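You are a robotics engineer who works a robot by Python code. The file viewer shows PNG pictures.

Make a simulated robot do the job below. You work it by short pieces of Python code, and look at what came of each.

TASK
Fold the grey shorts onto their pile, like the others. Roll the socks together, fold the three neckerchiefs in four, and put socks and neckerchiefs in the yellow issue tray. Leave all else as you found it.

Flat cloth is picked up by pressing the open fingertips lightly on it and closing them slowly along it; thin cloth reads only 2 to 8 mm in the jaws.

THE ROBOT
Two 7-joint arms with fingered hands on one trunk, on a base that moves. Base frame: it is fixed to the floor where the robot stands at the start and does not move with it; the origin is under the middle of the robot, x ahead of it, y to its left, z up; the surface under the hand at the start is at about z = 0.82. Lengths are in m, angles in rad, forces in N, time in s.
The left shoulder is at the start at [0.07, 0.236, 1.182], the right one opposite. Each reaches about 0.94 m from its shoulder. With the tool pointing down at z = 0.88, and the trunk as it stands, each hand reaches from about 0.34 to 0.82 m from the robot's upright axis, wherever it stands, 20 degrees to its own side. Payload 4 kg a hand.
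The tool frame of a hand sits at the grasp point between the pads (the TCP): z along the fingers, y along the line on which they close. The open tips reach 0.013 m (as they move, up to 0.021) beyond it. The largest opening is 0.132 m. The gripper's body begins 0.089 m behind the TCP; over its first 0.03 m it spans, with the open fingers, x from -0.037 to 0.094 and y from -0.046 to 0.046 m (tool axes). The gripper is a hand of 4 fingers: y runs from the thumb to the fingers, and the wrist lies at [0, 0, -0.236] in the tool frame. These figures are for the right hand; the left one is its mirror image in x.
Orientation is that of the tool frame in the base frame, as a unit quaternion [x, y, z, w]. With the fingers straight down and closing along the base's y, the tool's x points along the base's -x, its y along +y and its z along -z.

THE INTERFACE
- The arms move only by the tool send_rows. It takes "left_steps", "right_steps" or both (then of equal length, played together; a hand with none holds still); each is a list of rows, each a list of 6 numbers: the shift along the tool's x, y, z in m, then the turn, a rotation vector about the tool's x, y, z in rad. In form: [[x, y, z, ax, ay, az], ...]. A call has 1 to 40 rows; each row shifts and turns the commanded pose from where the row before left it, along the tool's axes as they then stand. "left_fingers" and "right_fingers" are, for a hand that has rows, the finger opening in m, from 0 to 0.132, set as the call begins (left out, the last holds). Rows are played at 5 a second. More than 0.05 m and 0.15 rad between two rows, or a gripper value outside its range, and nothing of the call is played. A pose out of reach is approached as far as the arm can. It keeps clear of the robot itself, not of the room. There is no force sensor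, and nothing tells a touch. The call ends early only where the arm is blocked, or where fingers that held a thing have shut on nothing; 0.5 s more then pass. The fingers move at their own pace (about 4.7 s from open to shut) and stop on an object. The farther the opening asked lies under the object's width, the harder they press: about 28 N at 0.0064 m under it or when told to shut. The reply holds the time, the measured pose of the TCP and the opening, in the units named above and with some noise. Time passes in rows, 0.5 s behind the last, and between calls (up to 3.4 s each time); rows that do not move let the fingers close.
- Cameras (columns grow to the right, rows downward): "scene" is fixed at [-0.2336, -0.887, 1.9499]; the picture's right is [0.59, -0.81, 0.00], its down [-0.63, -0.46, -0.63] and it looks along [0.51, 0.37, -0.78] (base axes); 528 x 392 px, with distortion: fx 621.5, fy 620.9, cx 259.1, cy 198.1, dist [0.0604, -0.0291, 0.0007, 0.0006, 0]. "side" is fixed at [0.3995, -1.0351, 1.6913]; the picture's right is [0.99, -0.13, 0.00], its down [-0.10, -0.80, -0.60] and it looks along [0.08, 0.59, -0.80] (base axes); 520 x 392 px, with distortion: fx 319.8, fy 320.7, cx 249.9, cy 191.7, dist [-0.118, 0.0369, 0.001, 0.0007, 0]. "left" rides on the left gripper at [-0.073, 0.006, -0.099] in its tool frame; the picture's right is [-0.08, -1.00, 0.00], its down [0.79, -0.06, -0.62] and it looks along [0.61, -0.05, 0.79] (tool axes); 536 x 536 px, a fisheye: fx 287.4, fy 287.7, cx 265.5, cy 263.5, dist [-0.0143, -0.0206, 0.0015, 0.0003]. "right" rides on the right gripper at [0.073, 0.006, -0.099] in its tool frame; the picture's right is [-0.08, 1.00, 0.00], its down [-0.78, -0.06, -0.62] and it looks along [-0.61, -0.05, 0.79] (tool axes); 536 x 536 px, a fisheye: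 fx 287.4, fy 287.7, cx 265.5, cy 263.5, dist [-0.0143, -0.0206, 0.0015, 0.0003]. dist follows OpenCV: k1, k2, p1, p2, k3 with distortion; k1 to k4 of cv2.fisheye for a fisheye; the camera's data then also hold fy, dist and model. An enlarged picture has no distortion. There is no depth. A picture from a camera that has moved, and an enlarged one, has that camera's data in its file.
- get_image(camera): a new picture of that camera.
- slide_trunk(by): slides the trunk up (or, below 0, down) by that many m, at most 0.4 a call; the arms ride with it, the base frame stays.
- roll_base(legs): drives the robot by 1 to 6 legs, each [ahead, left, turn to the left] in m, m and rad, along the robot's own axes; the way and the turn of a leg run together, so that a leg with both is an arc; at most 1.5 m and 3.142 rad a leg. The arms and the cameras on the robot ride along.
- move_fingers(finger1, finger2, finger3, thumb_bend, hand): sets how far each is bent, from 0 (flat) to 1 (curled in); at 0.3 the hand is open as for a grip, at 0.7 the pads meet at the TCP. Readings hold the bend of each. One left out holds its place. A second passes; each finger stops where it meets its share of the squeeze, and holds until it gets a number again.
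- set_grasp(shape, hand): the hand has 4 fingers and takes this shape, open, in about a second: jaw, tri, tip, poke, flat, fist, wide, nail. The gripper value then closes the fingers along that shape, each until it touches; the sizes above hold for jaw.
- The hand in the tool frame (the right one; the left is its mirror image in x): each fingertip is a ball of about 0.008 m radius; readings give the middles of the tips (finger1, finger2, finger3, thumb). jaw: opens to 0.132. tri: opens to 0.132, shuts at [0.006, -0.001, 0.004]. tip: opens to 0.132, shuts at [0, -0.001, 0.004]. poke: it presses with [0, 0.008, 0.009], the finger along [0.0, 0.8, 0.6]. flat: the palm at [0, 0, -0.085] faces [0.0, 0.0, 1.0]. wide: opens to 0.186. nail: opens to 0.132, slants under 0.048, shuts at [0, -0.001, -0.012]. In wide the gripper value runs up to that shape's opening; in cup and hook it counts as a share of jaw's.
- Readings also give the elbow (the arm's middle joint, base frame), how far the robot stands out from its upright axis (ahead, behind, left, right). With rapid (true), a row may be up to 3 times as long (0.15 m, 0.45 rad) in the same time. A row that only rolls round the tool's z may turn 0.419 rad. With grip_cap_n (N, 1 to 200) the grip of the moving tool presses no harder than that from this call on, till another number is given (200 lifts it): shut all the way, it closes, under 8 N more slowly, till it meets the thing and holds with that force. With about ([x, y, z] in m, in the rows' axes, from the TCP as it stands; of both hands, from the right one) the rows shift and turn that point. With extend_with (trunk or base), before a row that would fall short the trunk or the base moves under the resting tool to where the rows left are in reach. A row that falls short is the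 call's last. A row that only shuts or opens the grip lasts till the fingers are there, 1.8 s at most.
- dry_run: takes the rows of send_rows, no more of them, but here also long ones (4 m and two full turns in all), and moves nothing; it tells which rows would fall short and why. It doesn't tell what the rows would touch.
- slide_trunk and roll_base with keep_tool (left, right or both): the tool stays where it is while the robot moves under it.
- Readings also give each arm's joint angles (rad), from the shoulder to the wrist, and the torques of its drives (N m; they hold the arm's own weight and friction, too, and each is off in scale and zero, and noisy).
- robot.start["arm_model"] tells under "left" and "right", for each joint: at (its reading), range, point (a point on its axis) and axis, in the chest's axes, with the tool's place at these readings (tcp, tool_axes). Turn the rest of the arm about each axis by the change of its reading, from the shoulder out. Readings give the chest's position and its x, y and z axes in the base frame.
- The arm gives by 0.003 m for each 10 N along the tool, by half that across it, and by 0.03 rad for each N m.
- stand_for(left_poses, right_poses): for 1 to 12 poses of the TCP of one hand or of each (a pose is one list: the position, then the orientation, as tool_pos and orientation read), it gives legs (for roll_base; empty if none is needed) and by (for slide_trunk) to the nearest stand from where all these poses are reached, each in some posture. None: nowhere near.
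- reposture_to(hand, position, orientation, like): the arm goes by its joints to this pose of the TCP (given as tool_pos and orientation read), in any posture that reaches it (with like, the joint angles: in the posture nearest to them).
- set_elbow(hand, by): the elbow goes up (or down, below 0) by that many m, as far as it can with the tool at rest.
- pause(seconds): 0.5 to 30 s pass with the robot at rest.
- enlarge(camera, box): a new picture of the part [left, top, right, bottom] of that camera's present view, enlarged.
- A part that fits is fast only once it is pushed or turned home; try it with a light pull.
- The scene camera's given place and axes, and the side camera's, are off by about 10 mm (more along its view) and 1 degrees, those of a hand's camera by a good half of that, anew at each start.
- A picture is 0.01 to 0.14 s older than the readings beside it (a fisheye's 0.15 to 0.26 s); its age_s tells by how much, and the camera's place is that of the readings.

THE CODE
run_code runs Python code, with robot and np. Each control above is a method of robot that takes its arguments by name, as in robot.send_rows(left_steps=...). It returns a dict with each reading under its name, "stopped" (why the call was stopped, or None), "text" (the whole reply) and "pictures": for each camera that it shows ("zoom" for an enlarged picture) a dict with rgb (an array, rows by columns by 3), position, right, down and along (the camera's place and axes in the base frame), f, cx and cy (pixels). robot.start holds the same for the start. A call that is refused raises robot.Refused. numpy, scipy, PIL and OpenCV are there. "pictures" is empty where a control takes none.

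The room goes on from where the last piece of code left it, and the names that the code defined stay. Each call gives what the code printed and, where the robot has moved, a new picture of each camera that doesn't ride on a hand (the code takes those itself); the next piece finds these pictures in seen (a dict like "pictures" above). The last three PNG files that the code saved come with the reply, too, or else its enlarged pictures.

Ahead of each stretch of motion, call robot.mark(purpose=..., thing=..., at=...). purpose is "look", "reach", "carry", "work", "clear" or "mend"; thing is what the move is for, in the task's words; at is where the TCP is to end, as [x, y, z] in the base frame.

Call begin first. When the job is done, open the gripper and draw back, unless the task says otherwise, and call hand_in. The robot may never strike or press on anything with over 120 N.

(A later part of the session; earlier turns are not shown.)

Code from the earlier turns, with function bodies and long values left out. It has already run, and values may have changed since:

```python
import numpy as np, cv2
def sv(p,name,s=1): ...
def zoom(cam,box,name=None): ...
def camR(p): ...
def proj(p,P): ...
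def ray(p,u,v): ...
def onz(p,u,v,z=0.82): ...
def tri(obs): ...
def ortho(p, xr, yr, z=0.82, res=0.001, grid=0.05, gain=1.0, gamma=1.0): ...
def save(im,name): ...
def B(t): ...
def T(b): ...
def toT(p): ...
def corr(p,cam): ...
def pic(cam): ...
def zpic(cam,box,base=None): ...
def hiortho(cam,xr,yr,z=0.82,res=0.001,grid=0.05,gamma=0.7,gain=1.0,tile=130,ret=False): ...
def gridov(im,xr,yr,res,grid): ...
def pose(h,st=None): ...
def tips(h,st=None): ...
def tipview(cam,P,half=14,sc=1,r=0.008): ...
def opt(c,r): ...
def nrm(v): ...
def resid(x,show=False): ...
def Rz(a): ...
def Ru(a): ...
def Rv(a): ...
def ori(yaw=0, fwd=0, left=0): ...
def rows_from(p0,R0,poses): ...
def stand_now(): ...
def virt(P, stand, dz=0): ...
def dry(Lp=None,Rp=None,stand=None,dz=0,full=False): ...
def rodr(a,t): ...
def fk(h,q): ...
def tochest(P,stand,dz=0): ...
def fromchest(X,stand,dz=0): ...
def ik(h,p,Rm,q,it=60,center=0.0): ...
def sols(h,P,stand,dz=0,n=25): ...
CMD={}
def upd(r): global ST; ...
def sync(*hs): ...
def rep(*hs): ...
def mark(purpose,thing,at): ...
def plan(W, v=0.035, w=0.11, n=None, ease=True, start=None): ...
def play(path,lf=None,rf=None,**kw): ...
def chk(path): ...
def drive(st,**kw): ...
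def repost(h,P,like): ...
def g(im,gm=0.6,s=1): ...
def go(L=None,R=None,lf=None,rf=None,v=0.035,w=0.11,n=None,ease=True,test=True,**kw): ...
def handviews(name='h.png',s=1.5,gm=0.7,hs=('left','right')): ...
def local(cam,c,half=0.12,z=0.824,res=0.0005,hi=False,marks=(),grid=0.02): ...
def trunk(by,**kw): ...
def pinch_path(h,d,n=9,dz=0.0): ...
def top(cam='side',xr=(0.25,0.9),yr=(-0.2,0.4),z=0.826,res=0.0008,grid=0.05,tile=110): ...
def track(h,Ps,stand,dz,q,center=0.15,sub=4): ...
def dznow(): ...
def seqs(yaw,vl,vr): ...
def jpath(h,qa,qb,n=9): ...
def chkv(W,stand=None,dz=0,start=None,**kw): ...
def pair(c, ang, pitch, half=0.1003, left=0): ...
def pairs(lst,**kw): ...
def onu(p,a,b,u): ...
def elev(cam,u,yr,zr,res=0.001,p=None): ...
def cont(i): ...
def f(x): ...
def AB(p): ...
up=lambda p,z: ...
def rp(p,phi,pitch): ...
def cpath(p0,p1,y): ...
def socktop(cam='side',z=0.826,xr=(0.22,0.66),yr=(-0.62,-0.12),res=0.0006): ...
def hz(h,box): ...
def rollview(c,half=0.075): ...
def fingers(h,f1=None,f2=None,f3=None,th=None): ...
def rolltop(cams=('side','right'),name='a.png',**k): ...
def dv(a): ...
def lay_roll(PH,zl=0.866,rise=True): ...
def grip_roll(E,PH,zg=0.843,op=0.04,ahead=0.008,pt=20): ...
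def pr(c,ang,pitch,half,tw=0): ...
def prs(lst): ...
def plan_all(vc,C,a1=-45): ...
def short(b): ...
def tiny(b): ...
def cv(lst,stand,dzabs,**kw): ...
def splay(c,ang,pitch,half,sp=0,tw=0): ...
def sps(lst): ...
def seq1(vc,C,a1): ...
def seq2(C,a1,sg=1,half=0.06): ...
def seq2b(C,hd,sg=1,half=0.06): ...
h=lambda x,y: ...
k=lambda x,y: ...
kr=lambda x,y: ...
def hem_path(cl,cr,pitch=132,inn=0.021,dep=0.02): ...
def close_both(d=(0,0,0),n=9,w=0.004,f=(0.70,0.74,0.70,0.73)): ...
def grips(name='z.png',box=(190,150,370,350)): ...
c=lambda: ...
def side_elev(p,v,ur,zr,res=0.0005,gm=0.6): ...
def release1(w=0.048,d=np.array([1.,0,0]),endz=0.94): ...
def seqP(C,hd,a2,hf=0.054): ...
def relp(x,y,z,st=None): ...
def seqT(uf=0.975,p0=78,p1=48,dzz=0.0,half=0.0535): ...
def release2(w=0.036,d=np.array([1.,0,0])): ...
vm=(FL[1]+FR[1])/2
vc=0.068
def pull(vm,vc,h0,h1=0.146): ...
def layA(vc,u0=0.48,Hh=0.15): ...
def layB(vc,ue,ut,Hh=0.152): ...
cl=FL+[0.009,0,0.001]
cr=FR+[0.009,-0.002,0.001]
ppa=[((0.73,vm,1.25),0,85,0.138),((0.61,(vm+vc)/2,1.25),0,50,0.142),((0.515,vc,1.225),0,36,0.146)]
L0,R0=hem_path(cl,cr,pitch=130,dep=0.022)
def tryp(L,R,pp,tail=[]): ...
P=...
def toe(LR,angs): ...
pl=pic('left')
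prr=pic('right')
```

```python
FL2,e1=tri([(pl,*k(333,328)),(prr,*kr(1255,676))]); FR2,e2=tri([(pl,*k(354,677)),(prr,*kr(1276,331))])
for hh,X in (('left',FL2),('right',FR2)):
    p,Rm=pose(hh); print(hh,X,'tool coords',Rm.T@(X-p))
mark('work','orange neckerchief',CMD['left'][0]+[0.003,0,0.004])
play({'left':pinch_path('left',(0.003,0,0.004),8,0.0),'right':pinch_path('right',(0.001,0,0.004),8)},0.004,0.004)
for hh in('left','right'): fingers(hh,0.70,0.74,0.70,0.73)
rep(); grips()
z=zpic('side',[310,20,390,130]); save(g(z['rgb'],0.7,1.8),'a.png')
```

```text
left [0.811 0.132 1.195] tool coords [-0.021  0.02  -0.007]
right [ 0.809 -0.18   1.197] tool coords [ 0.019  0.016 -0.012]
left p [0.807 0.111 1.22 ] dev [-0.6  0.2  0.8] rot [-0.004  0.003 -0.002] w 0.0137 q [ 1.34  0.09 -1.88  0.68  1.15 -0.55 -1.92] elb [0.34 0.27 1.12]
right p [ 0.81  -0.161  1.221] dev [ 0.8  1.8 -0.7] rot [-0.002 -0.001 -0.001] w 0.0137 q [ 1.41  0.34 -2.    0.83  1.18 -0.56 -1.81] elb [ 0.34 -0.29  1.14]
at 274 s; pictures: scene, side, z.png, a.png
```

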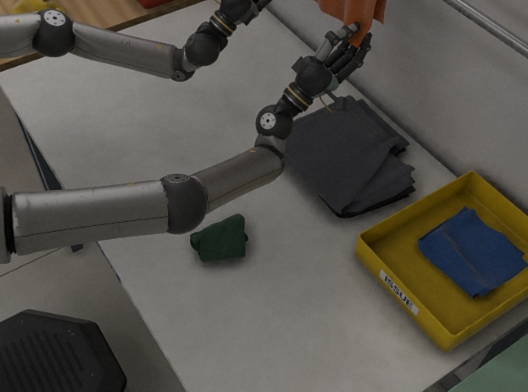

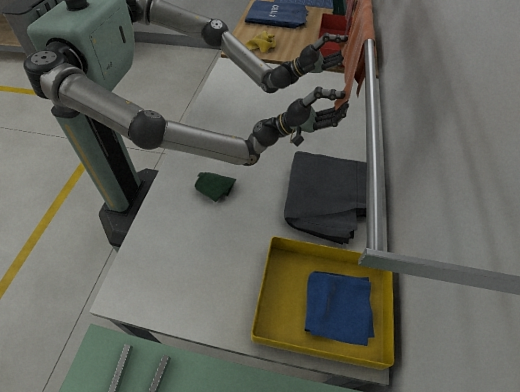

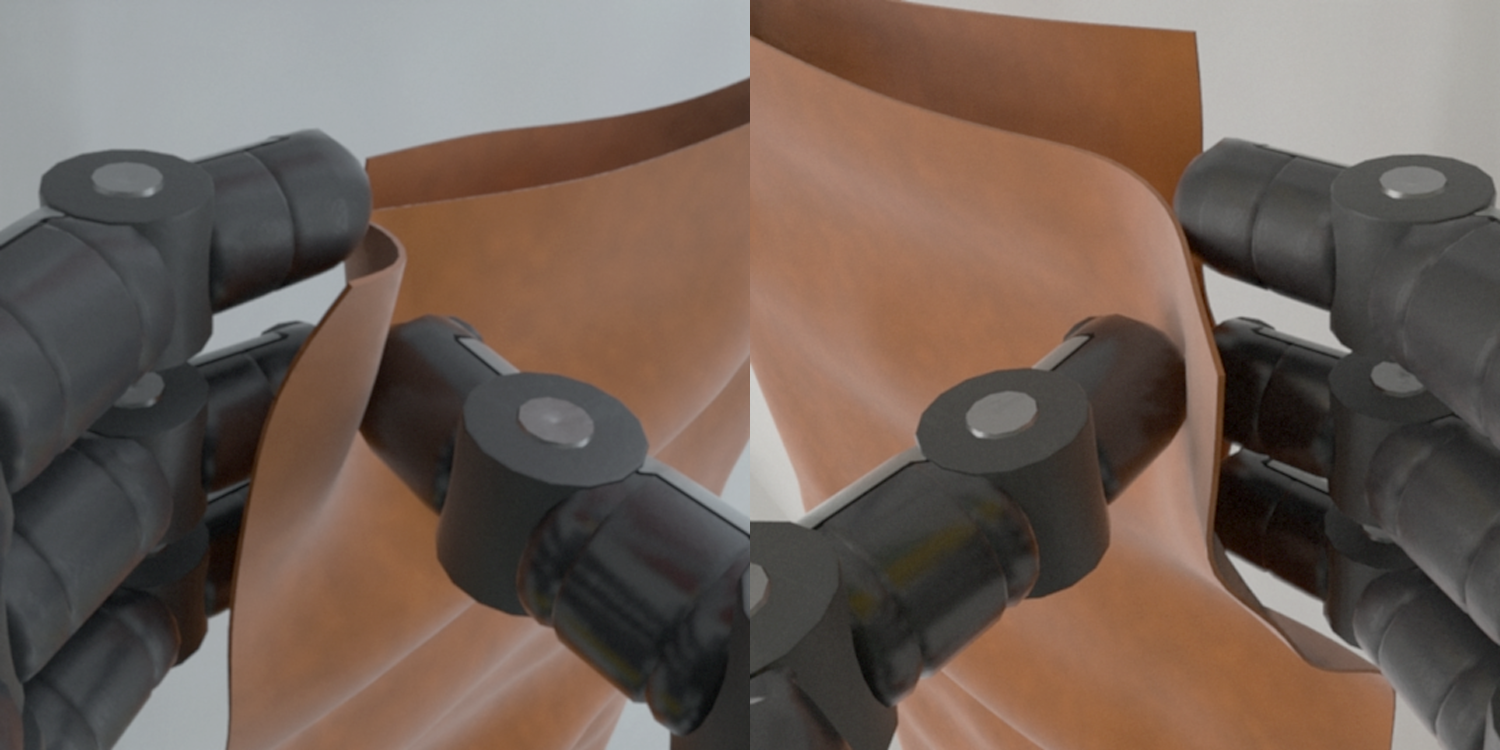

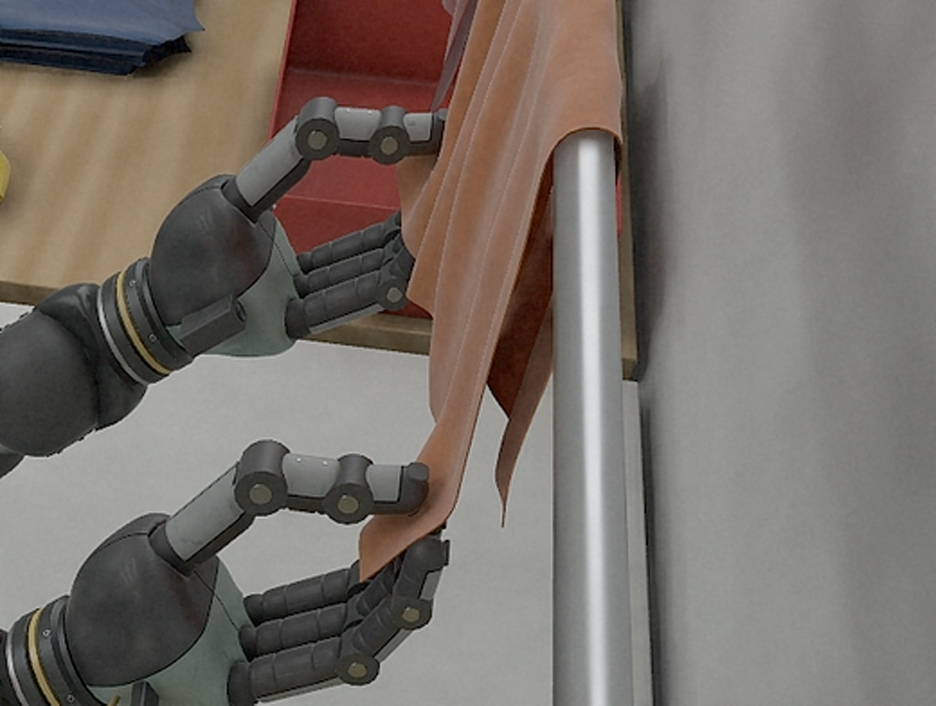

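```python
t=9
pp=toe(prs([((0.73,vm,1.25),-3,88,0.138),((0.61,(vm+vc)/2,1.25),-3,54,0.143),((0.52,vc,1.225),0,38,0.148)]),(t*0.7,t,t*0.4))
mark('carry','orange neckerchief',(0.52,vc,1.225))
go(*pp,v=0.028,w=0.10); rep()
```

```text
left p [0.519 0.216 1.225] dev [-1.4  0.3 -0.1] rot [-0.    -0.003 -0.002] w 0.0139 q [ 2.36  0.74 -1.69  1.95 -1.46  0.09 -0.41] elb [0.2  0.48 1.4 ]
right p [ 0.52  -0.079  1.225] dev [0.4 1.  0. ] rot [ 0.004 -0.001  0.004] w 0.0139 q [ 2.39  0.54 -1.72  1.9  -1.43  0.11 -0.25] elb [ 0.23 -0.36  1.43]
at 280 s; pictures: scene, side
```

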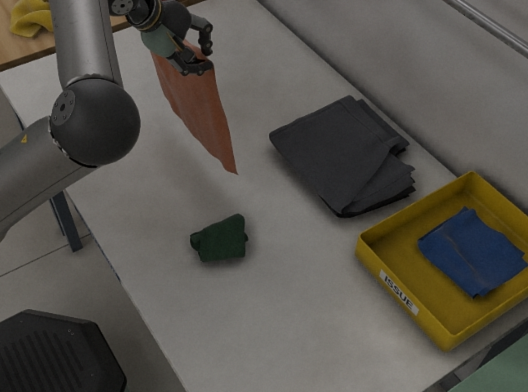

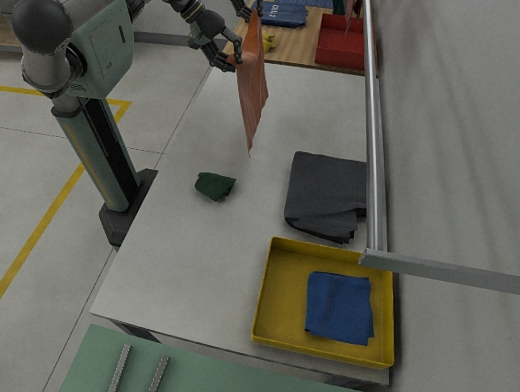

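```python
zs=zpic('side',[170,0,300,160]); save(g(zs['rgb'],0.7,2),'a.png')
zc=zpic('scene',[130,0,330,240]); save(g(zc['rgb'],0.6,2),'b.png')
pl=pic('left'); prr=pic('right'); save(np.hstack([g(pl['rgb'],0.7,1.5),g(prr['rgb'],0.7,1.5)]),'h.png')
```

```text
at 284 s; pictures: a.png, b.png, h.png
```

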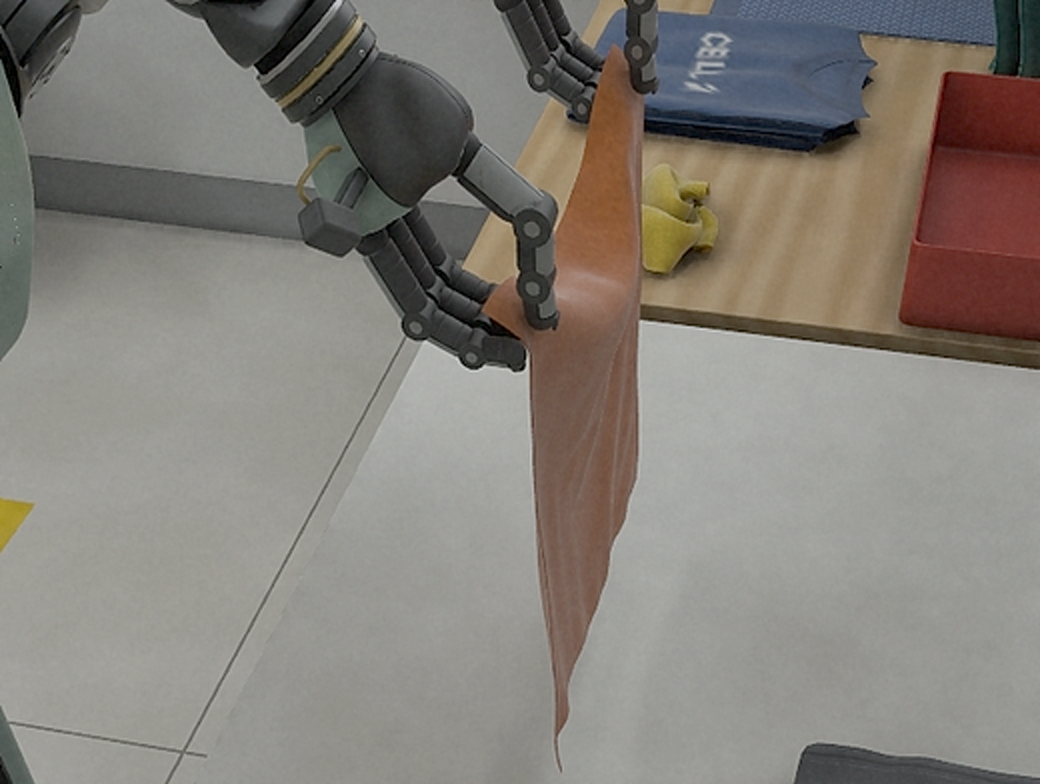

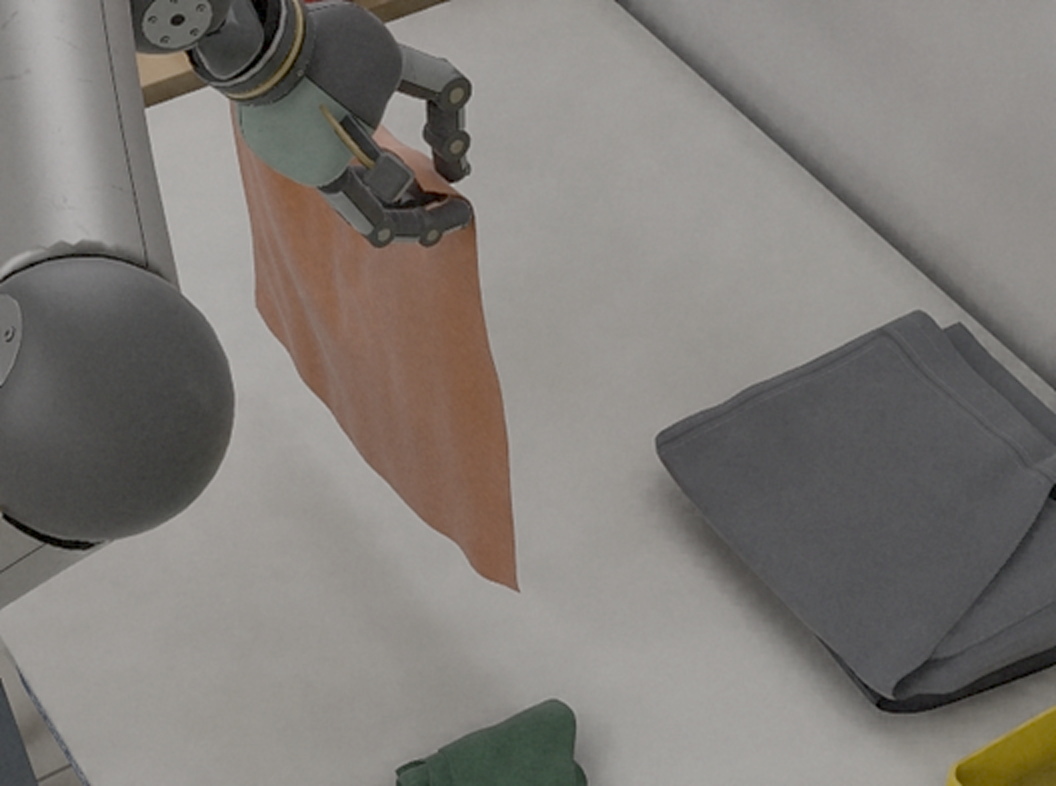

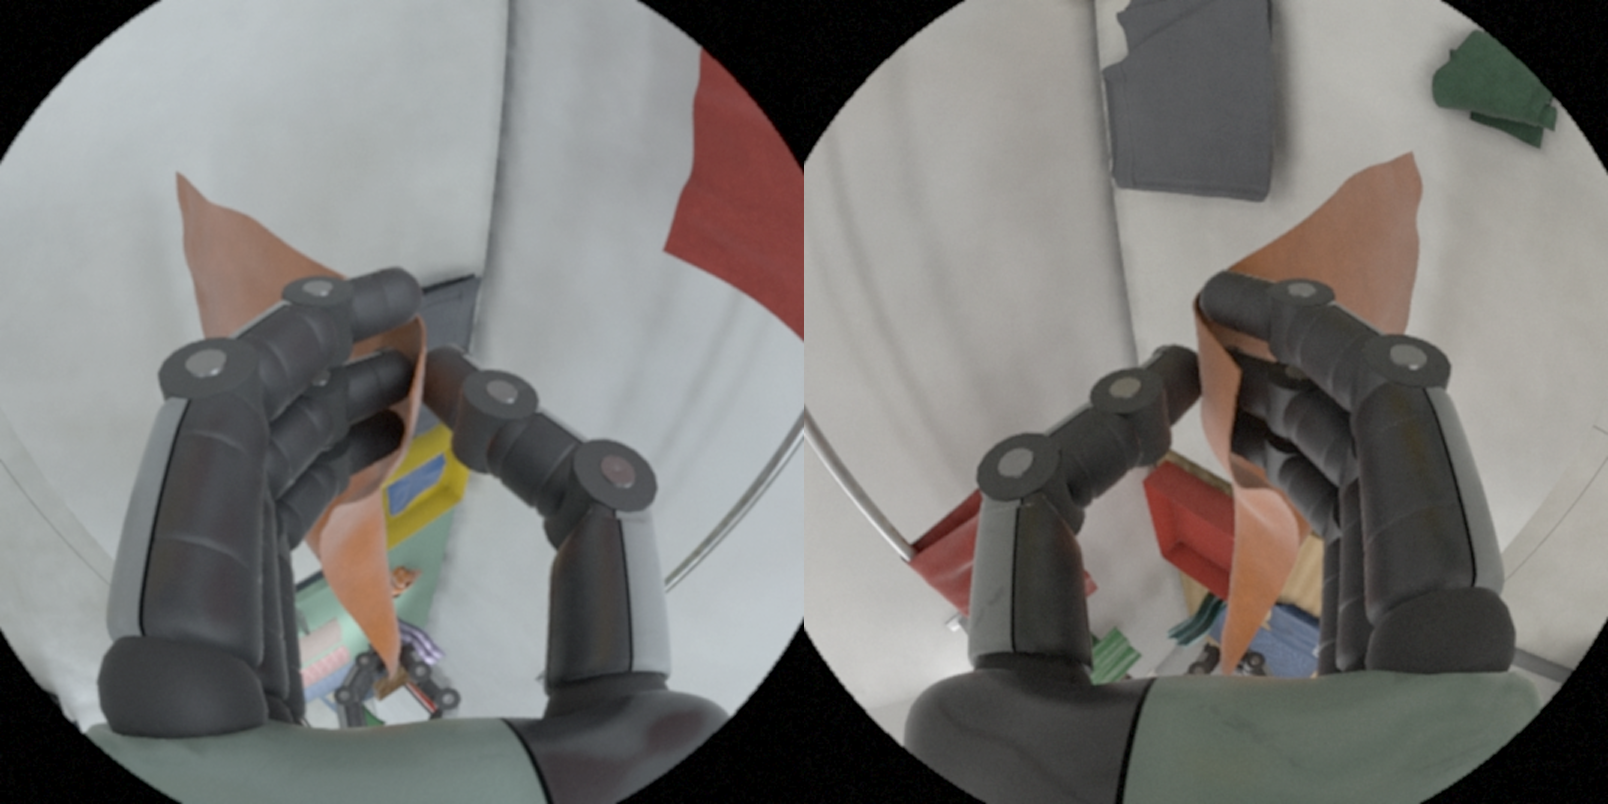

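```python
BR,e1=tri([(zs,*h(561,771)),(zc,*h(520,591)),(prr,*kr(1412,152))]); BL,e2=tri([(zs,*h(637,478)),(zc,*h(257,305)),(pl,*k(177,172))])
print(BR,e1,BL,e2)
assert abs(BR[2]-0.9)<0.012 and abs(BL[2]-0.9)<0.015
A=layA(vc,0.485,0.152)
print(cv(A+layB(vc,0.467,0.68,0.153),tuple(stand_now()),dznow(),v=0.024,w=0.1))
mark('work','orange neckerchief',A[-1][0])
go(*prs(A),v=0.024,w=0.10); rep(); handviews()
save(np.hstack([hiortho('side',(0.40,0.72),(-0.16,0.30),0.823,0.0006,ret=True),hiortho('scene',(0.40,0.72),(-0.16,0.30),0.823,0.0006,ret=True)]),'o.png')
```

```text
[ 0.543 -0.116  0.893] [0.00042412856826992137, 0.00030342726561504037, 0.0002597169870325265] [0.525 0.238 0.891] [0.0001986637757407409, 0.0007595718455342072, 0.0008261756696308422]
['OK']
left p [0.679 0.22  0.982] dev [-0.9  0.4  0.2] rot [-0.002 -0.003 -0.002] w 0.0139 q [ 1.95  0.55 -2.07  1.58 -0.91 -0.25 -0.57] elb [0.3  0.42 1.31]
right p [ 0.681 -0.083  0.983] dev [0.7 0.9 0.6] rot [0.002 0.001 0.003] w 0.0139 q [ 1.99  0.35 -2.13  1.52 -0.91 -0.2  -0.39] elb [ 0.32 -0.3   1.33]
at 288 s; pictures: scene, side, h.png, o.png
```

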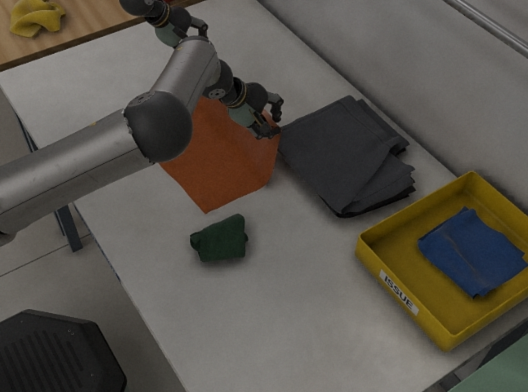

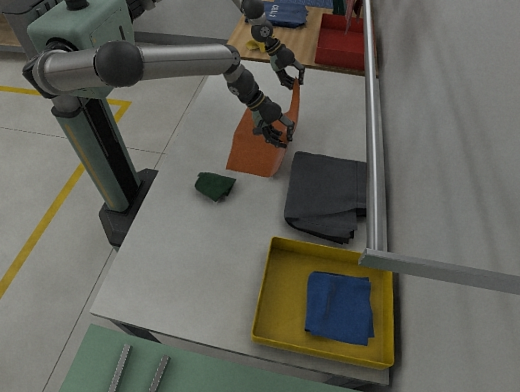

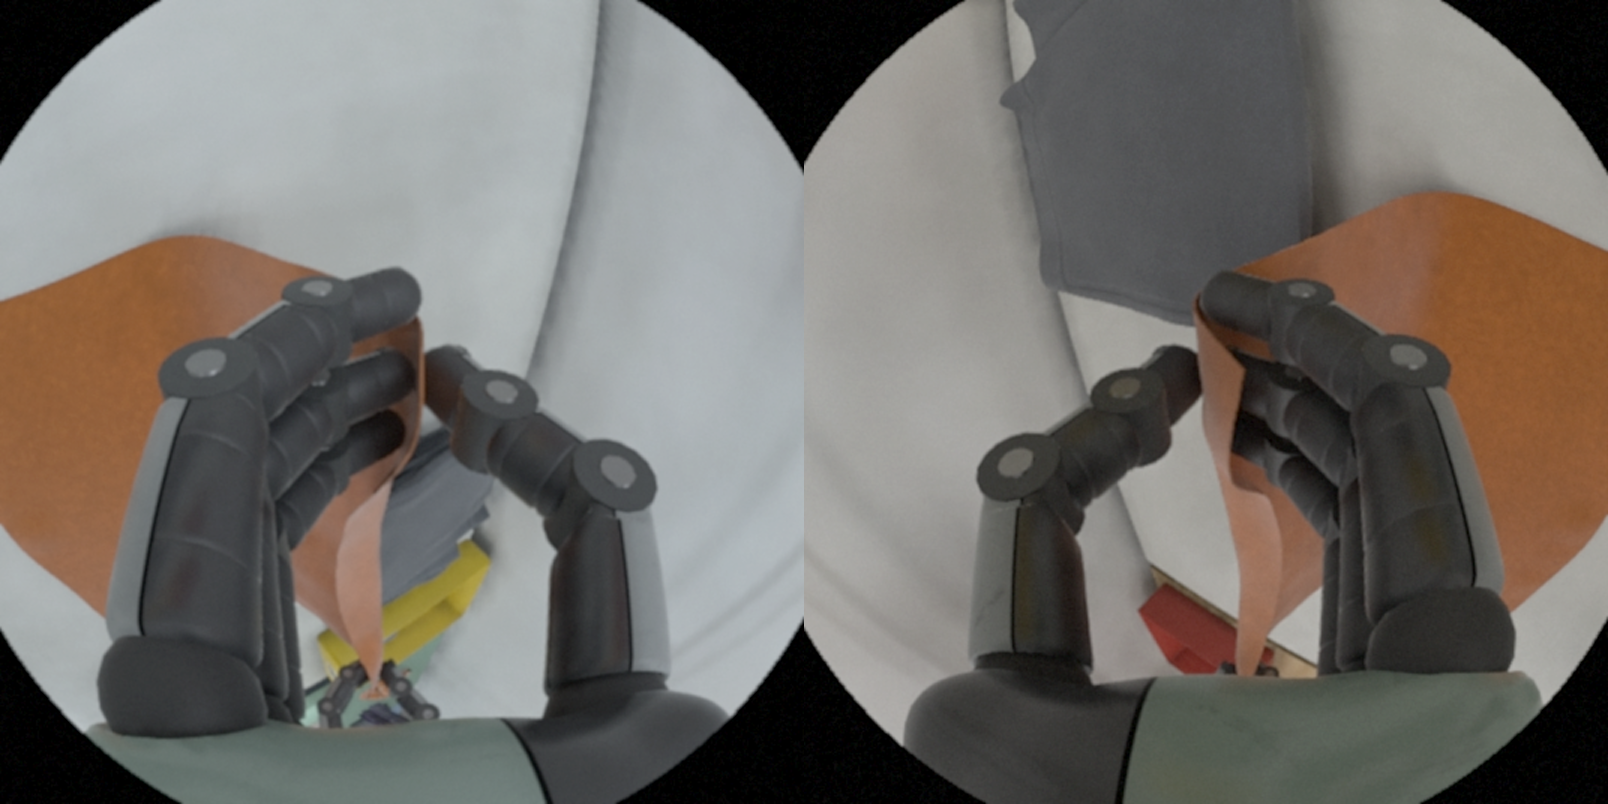

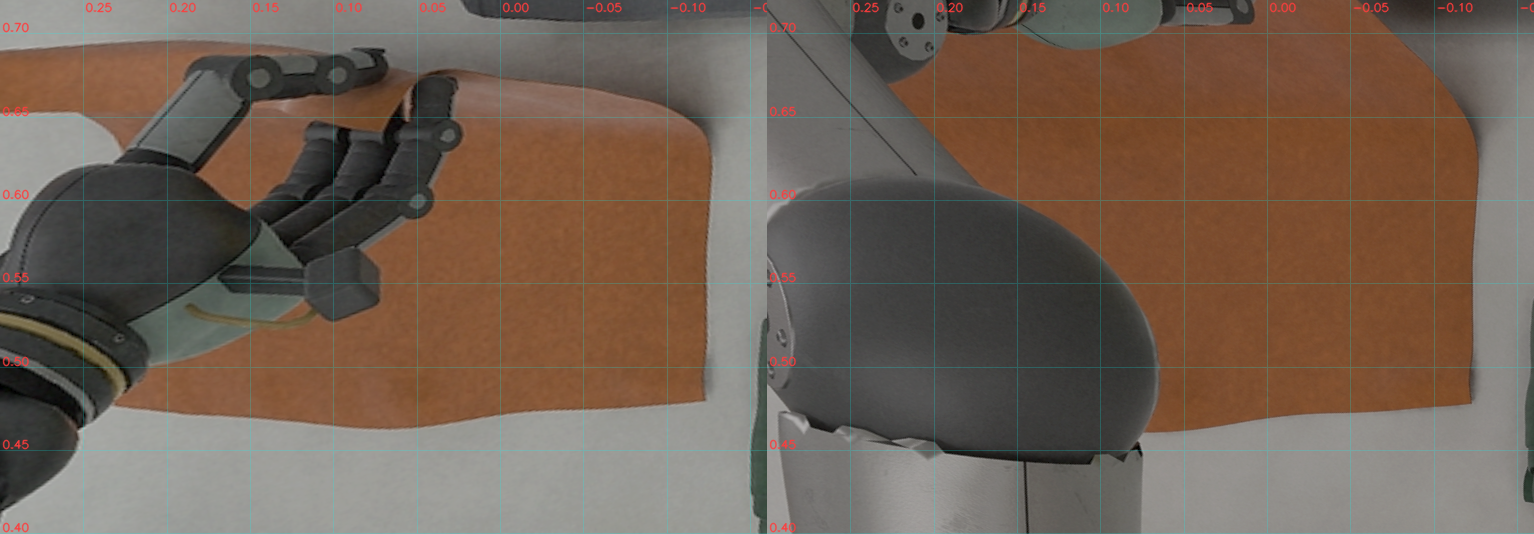

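```python
vc=0.061
Bk=layB(vc,0.472,0.68,0.153); Bk[0]=((Bk[0][0][0],vc+0.004,Bk[0][0][2]),)+Bk[0][1:]
mark('work','orange neckerchief',Bk[-1][0])
go(*prs(Bk),v=0.022,w=0.10); rep(); handviews()
save(np.hstack([hiortho('side',(0.40,0.72),(-0.16,0.30),0.825,0.0006,ret=True),hiortho('scene',(0.40,0.72),(-0.16,0.30),0.825,0.0006,ret=True)]),'o.png')
```

```text
left p [0.502 0.214 0.852] dev [ 0.5  0.1 -0.1] rot [-0.007 -0.001 -0.001] w 0.0139 q [ 1.76  0.71 -2.16  2.14 -0.89 -0.8  -0.32] elb [0.28 0.47 1.24]
right p [ 0.504 -0.091  0.852] dev [ 1.8  1.2 -0.2] rot [ 0.002  0.    -0.001] w 0.0139 q [ 1.8   0.44 -2.2   2.09 -1.01 -0.76 -0.  ] elb [ 0.33 -0.33  1.26]
at 292 s; pictures: scene, side, h.png, o.png
```

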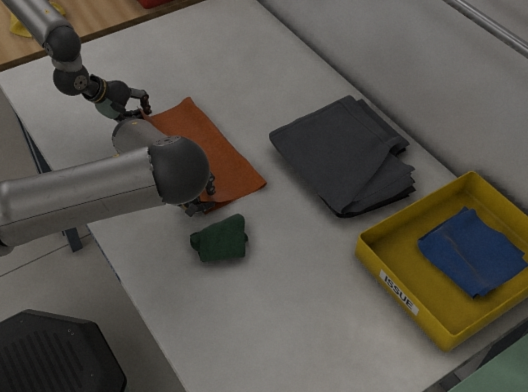

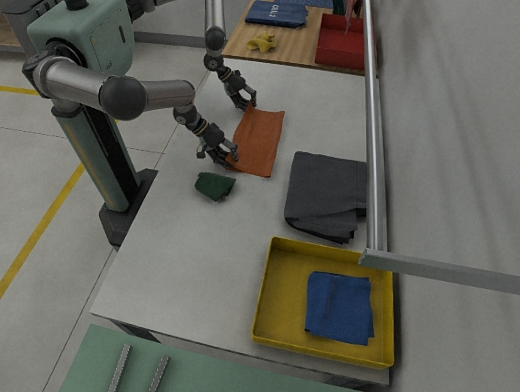

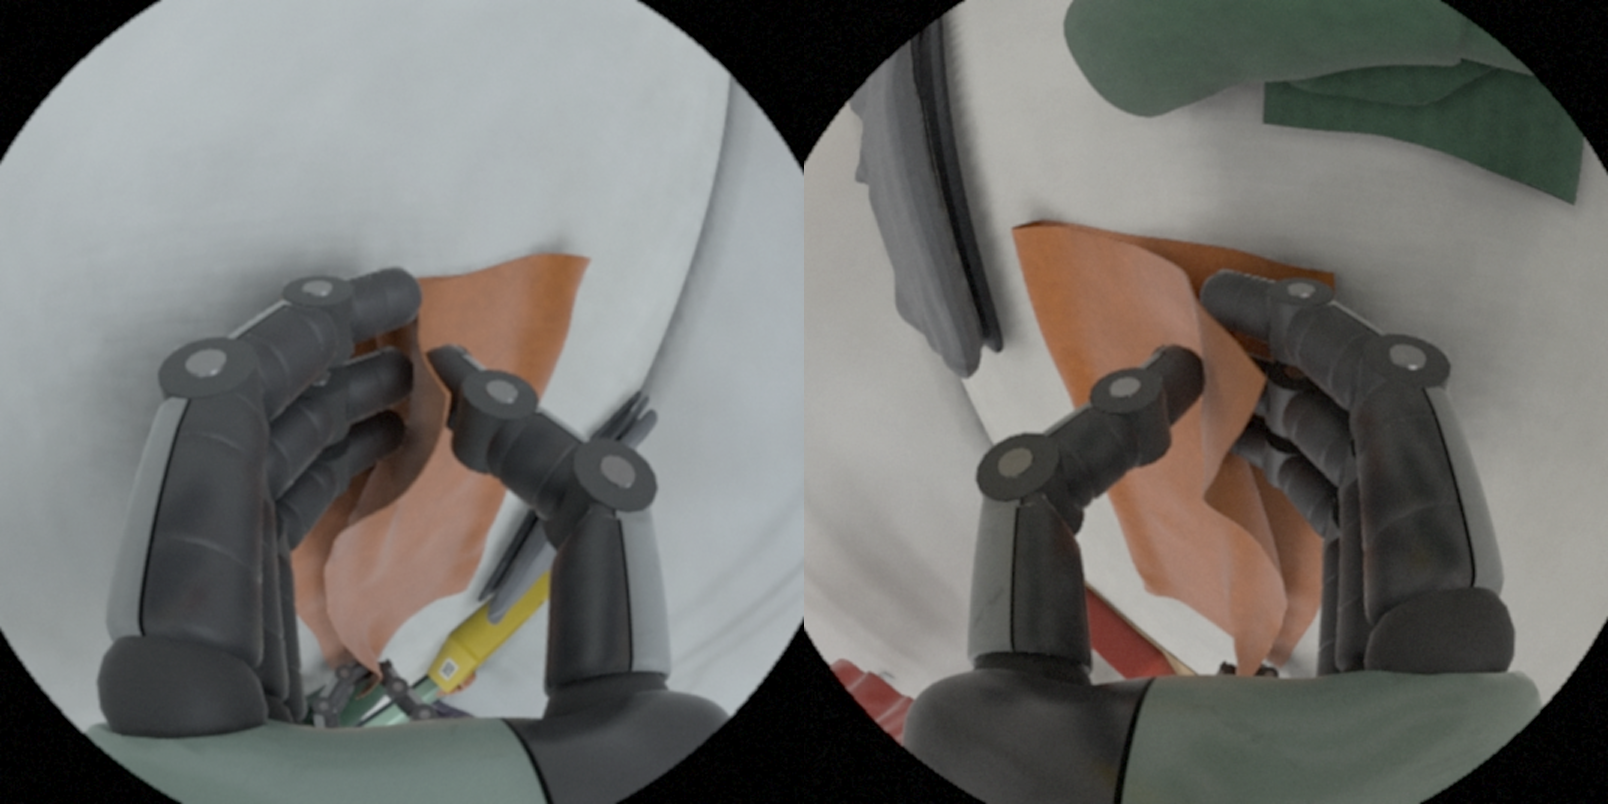

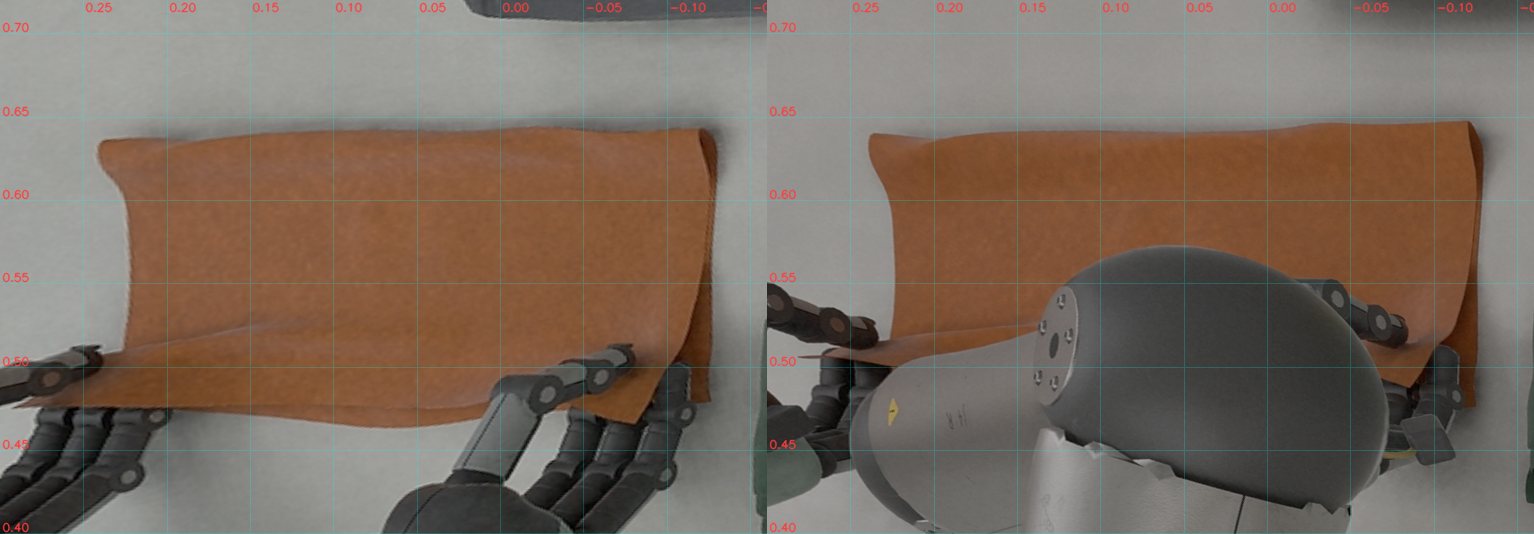

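```python
mark('clear','orange neckerchief',(0.457,vc,0.934))
release1(); rep()
save(np.hstack([hiortho('side',(0.40,0.72),(-0.16,0.30),0.825,0.0006,ret=True),hiortho('scene',(0.40,0.72),(-0.16,0.30),0.825,0.0006,ret=True)]),'o.png'); handviews()
```

```text
left p [0.457 0.214 0.933] dev [ 0.2  0.4 -0.5] rot [-0.006 -0.002 -0.001] w 0.0472 q [ 1.96  0.72 -2.08  2.38 -1.2  -0.68  0.01] elb [0.27 0.48 1.3 ]
right p [ 0.458 -0.092  0.933] dev [ 1.1  0.4 -0.5] rot [ 0.    -0.002 -0.   ] w 0.0475 q [ 1.98  0.44 -2.09  2.33 -1.27 -0.63  0.3 ] elb [ 0.32 -0.33  1.32]
at 296 s; pictures: scene, side, o.png, h.png
```

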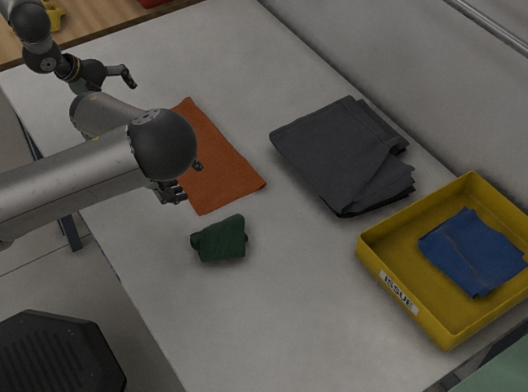

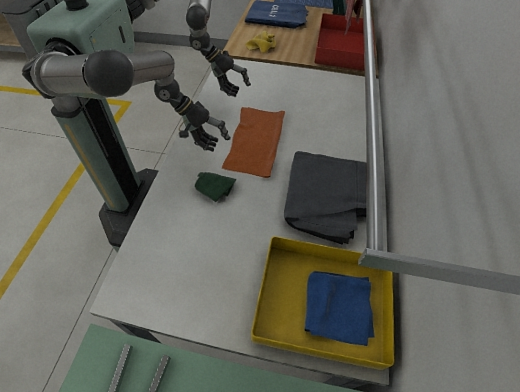

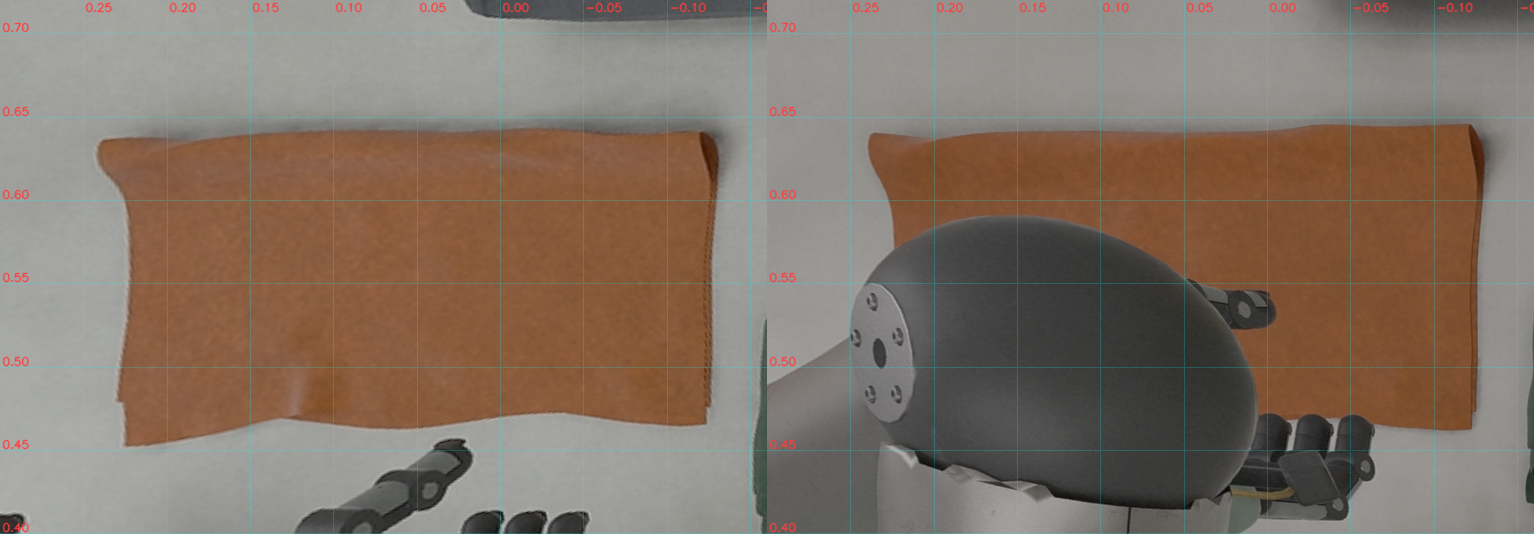

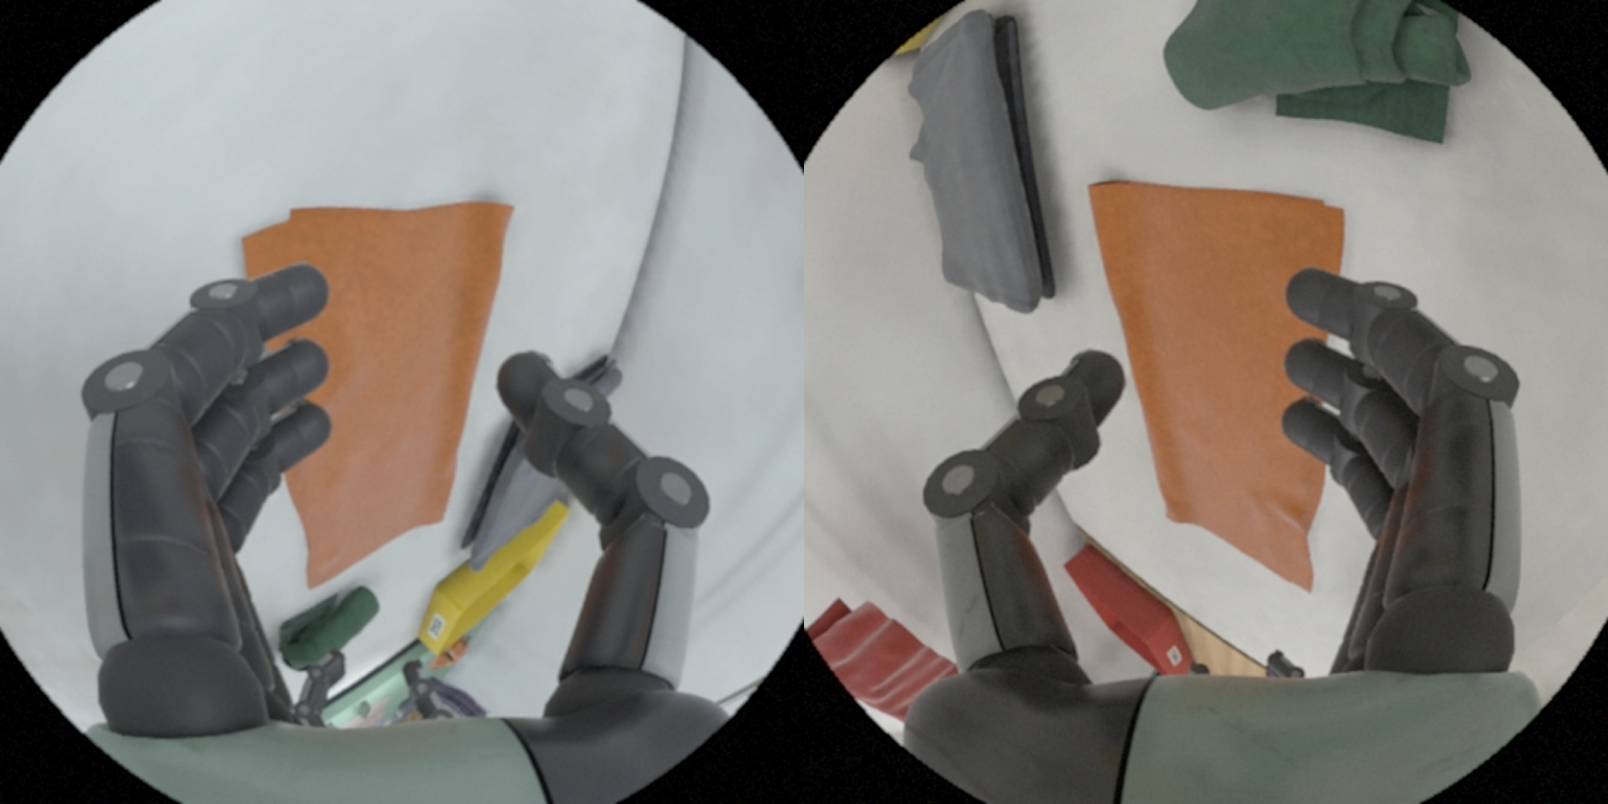

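```python
C=np.array([0.556,0.05,0]); hf=0.0535
stp=(0.027,-0.159,34)
def seqP2(C,st,sg,hf=0.0535):
    E=relp(0.60,0.0,1.075,np.array(st)); hd=st[2]; a2=90*sg
    dn=[(up(C,0.925),(hd+a2)/2,14,0.10),(up(C,0.875),a2,0,hf),(up(C,0.842),a2,0,hf)]
    lift=[(up(C,0.90),a2,0,hf),(up(C,0.985),a2-2*sg,3,hf),(up((C+E)/2,1.05),(a2+hd+8)/2,22,hf),(E,hd+8,45,hf)]
    return dn,lift
dn,lift=seqP2(C,stp,1); b=cv(dn+lift,stp,dznow(),v=0.03,w=0.11); print(b); assert b==['OK']
mark('reach','orange neckerchief',up(C,0.835))
drive(stp); dn,lift=seqP2(C,stand_now(),1)
go(*prs(dn),v=0.03,w=0.11); rep(); handviews()
z=zpic('side',[200,80,310,200]); im=np.ascontiguousarray(g(z['rgb'],0.7,2))
for hh in('left','right'):
    for t in tips(hh):
        x,y=proj(z,t); cv2.circle(im,(int(2*x),int(2*y)),4,(0,0,255),-1)
save(im,'a.png')
```

```text
['OK']
stand [ 0.025 -0.155 34.008]
left p [0.503 0.05  0.843] dev [ 0.6 -0.1  0.5] rot [-0.001 -0.004  0.001] w 0.0473 q [ 1.83 -0.18 -2.11  1.38 -1.03  0.35  0.99] elb [0.28 0.19 1.28]
right p [0.61  0.051 0.842] dev [0.4 0.5 0.1] rot [ 0.004 -0.001 -0.003] w 0.0475 q [ 1.82  0.36 -2.17  1.46 -1.08  0.28 -1.44] elb [ 0.55 -0.21  1.27]
at 304 s; pictures: scene, side, h.png, a.png
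```

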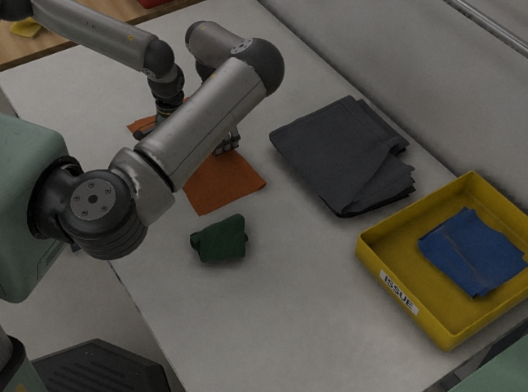

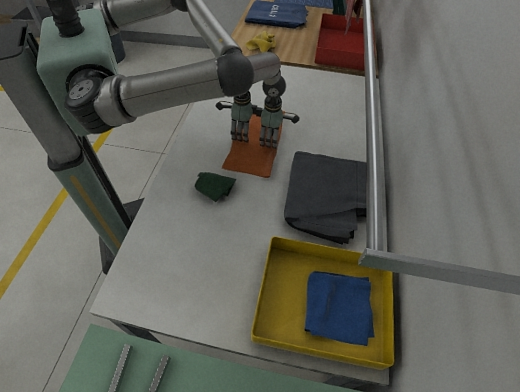

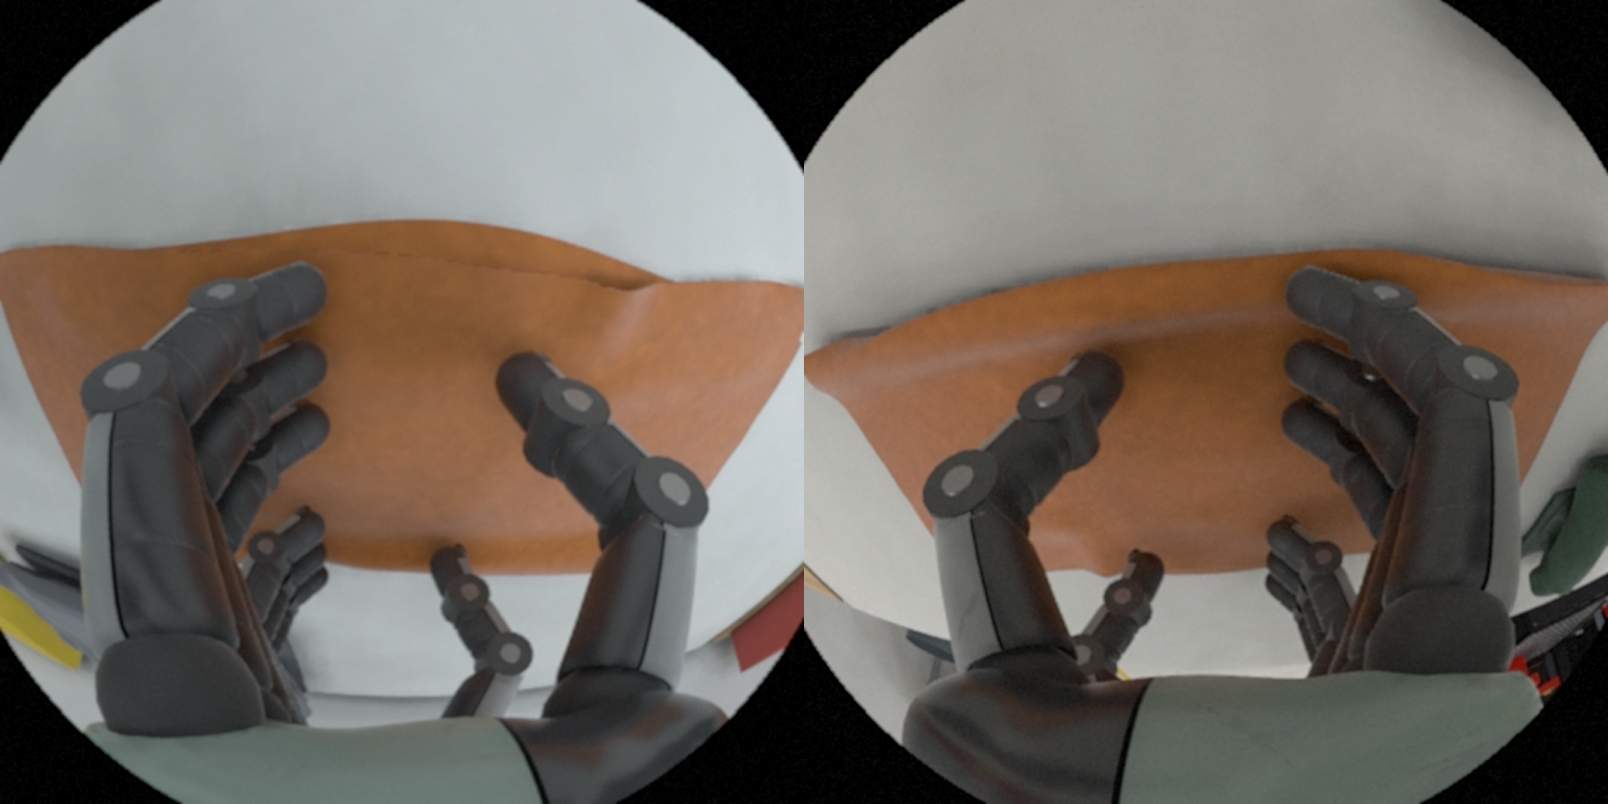

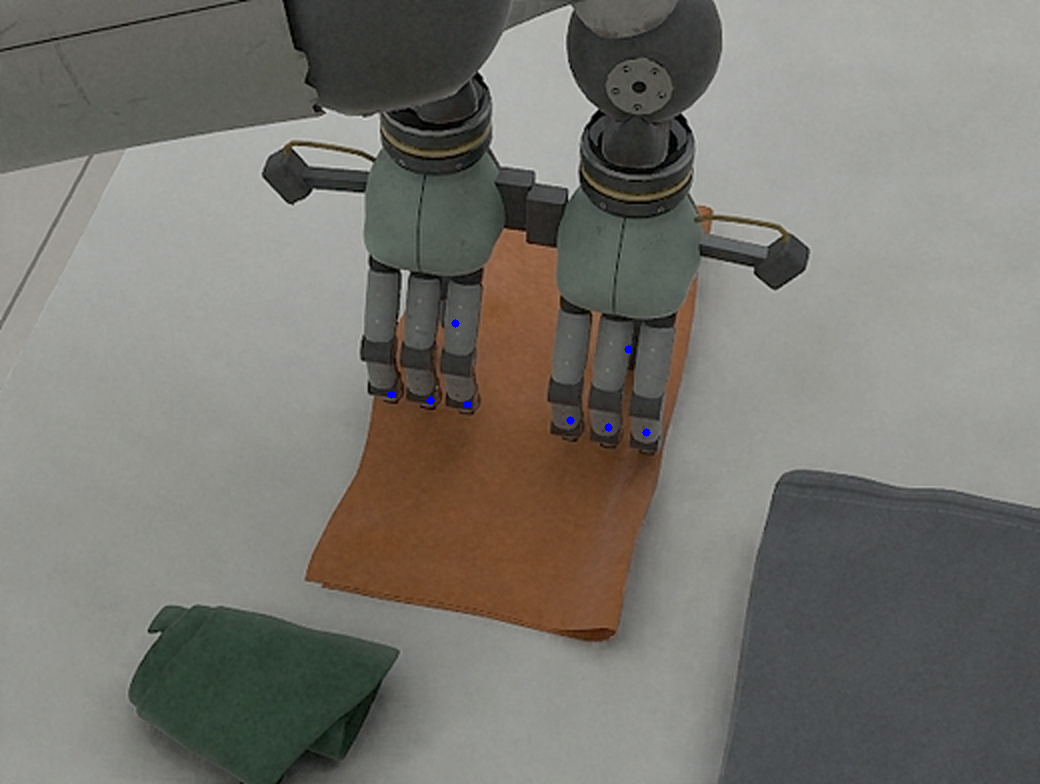

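```python
def crossview():
    ims=[]
    for hh,oth,box in (('left','right',[150,310,350,410]),('right','left',[180,310,380,410])):
        z=hz(hh,box); im=np.ascontiguousarray(g(z['rgb'],0.7,1.5))
        for t in tips(oth):
            x,y=proj(z,t); cv2.circle(im,(int(1.5*x),int(1.5*y)),3,(0,255,255),-1)
            x,y=proj(z,t+[0,0.005,0]); cv2.circle(im,(int(1.5*x),int(1.5*y)),2,(255,255,0),-1)
        ims.append(im)
    save(np.hstack(ims),'x.png')
crossview()
ims=[]
for hh in('left','right'):
    p=pic(hh); us=np.arange(0.70,0.42,-0.0006); vs=np.arange(0.28,-0.18,-0.0006)
    U,V=np.meshgrid(us,vs,indexing='ij'); uv=proj(p,np.stack([U,V,np.full_like(U,0.825)],-1)).astype(np.float32)
    ims.append(gridov(g(cv2.remap(p['rgb'],uv[...,0],uv[...,1],cv2.INTER_CUBIC),0.7),(0.42,0.70),(-0.18,0.28),0.0006,0.05))
save(np.hstack(ims),'o.png')
```

```text
at 304 s; pictures: x.png, o.png
```

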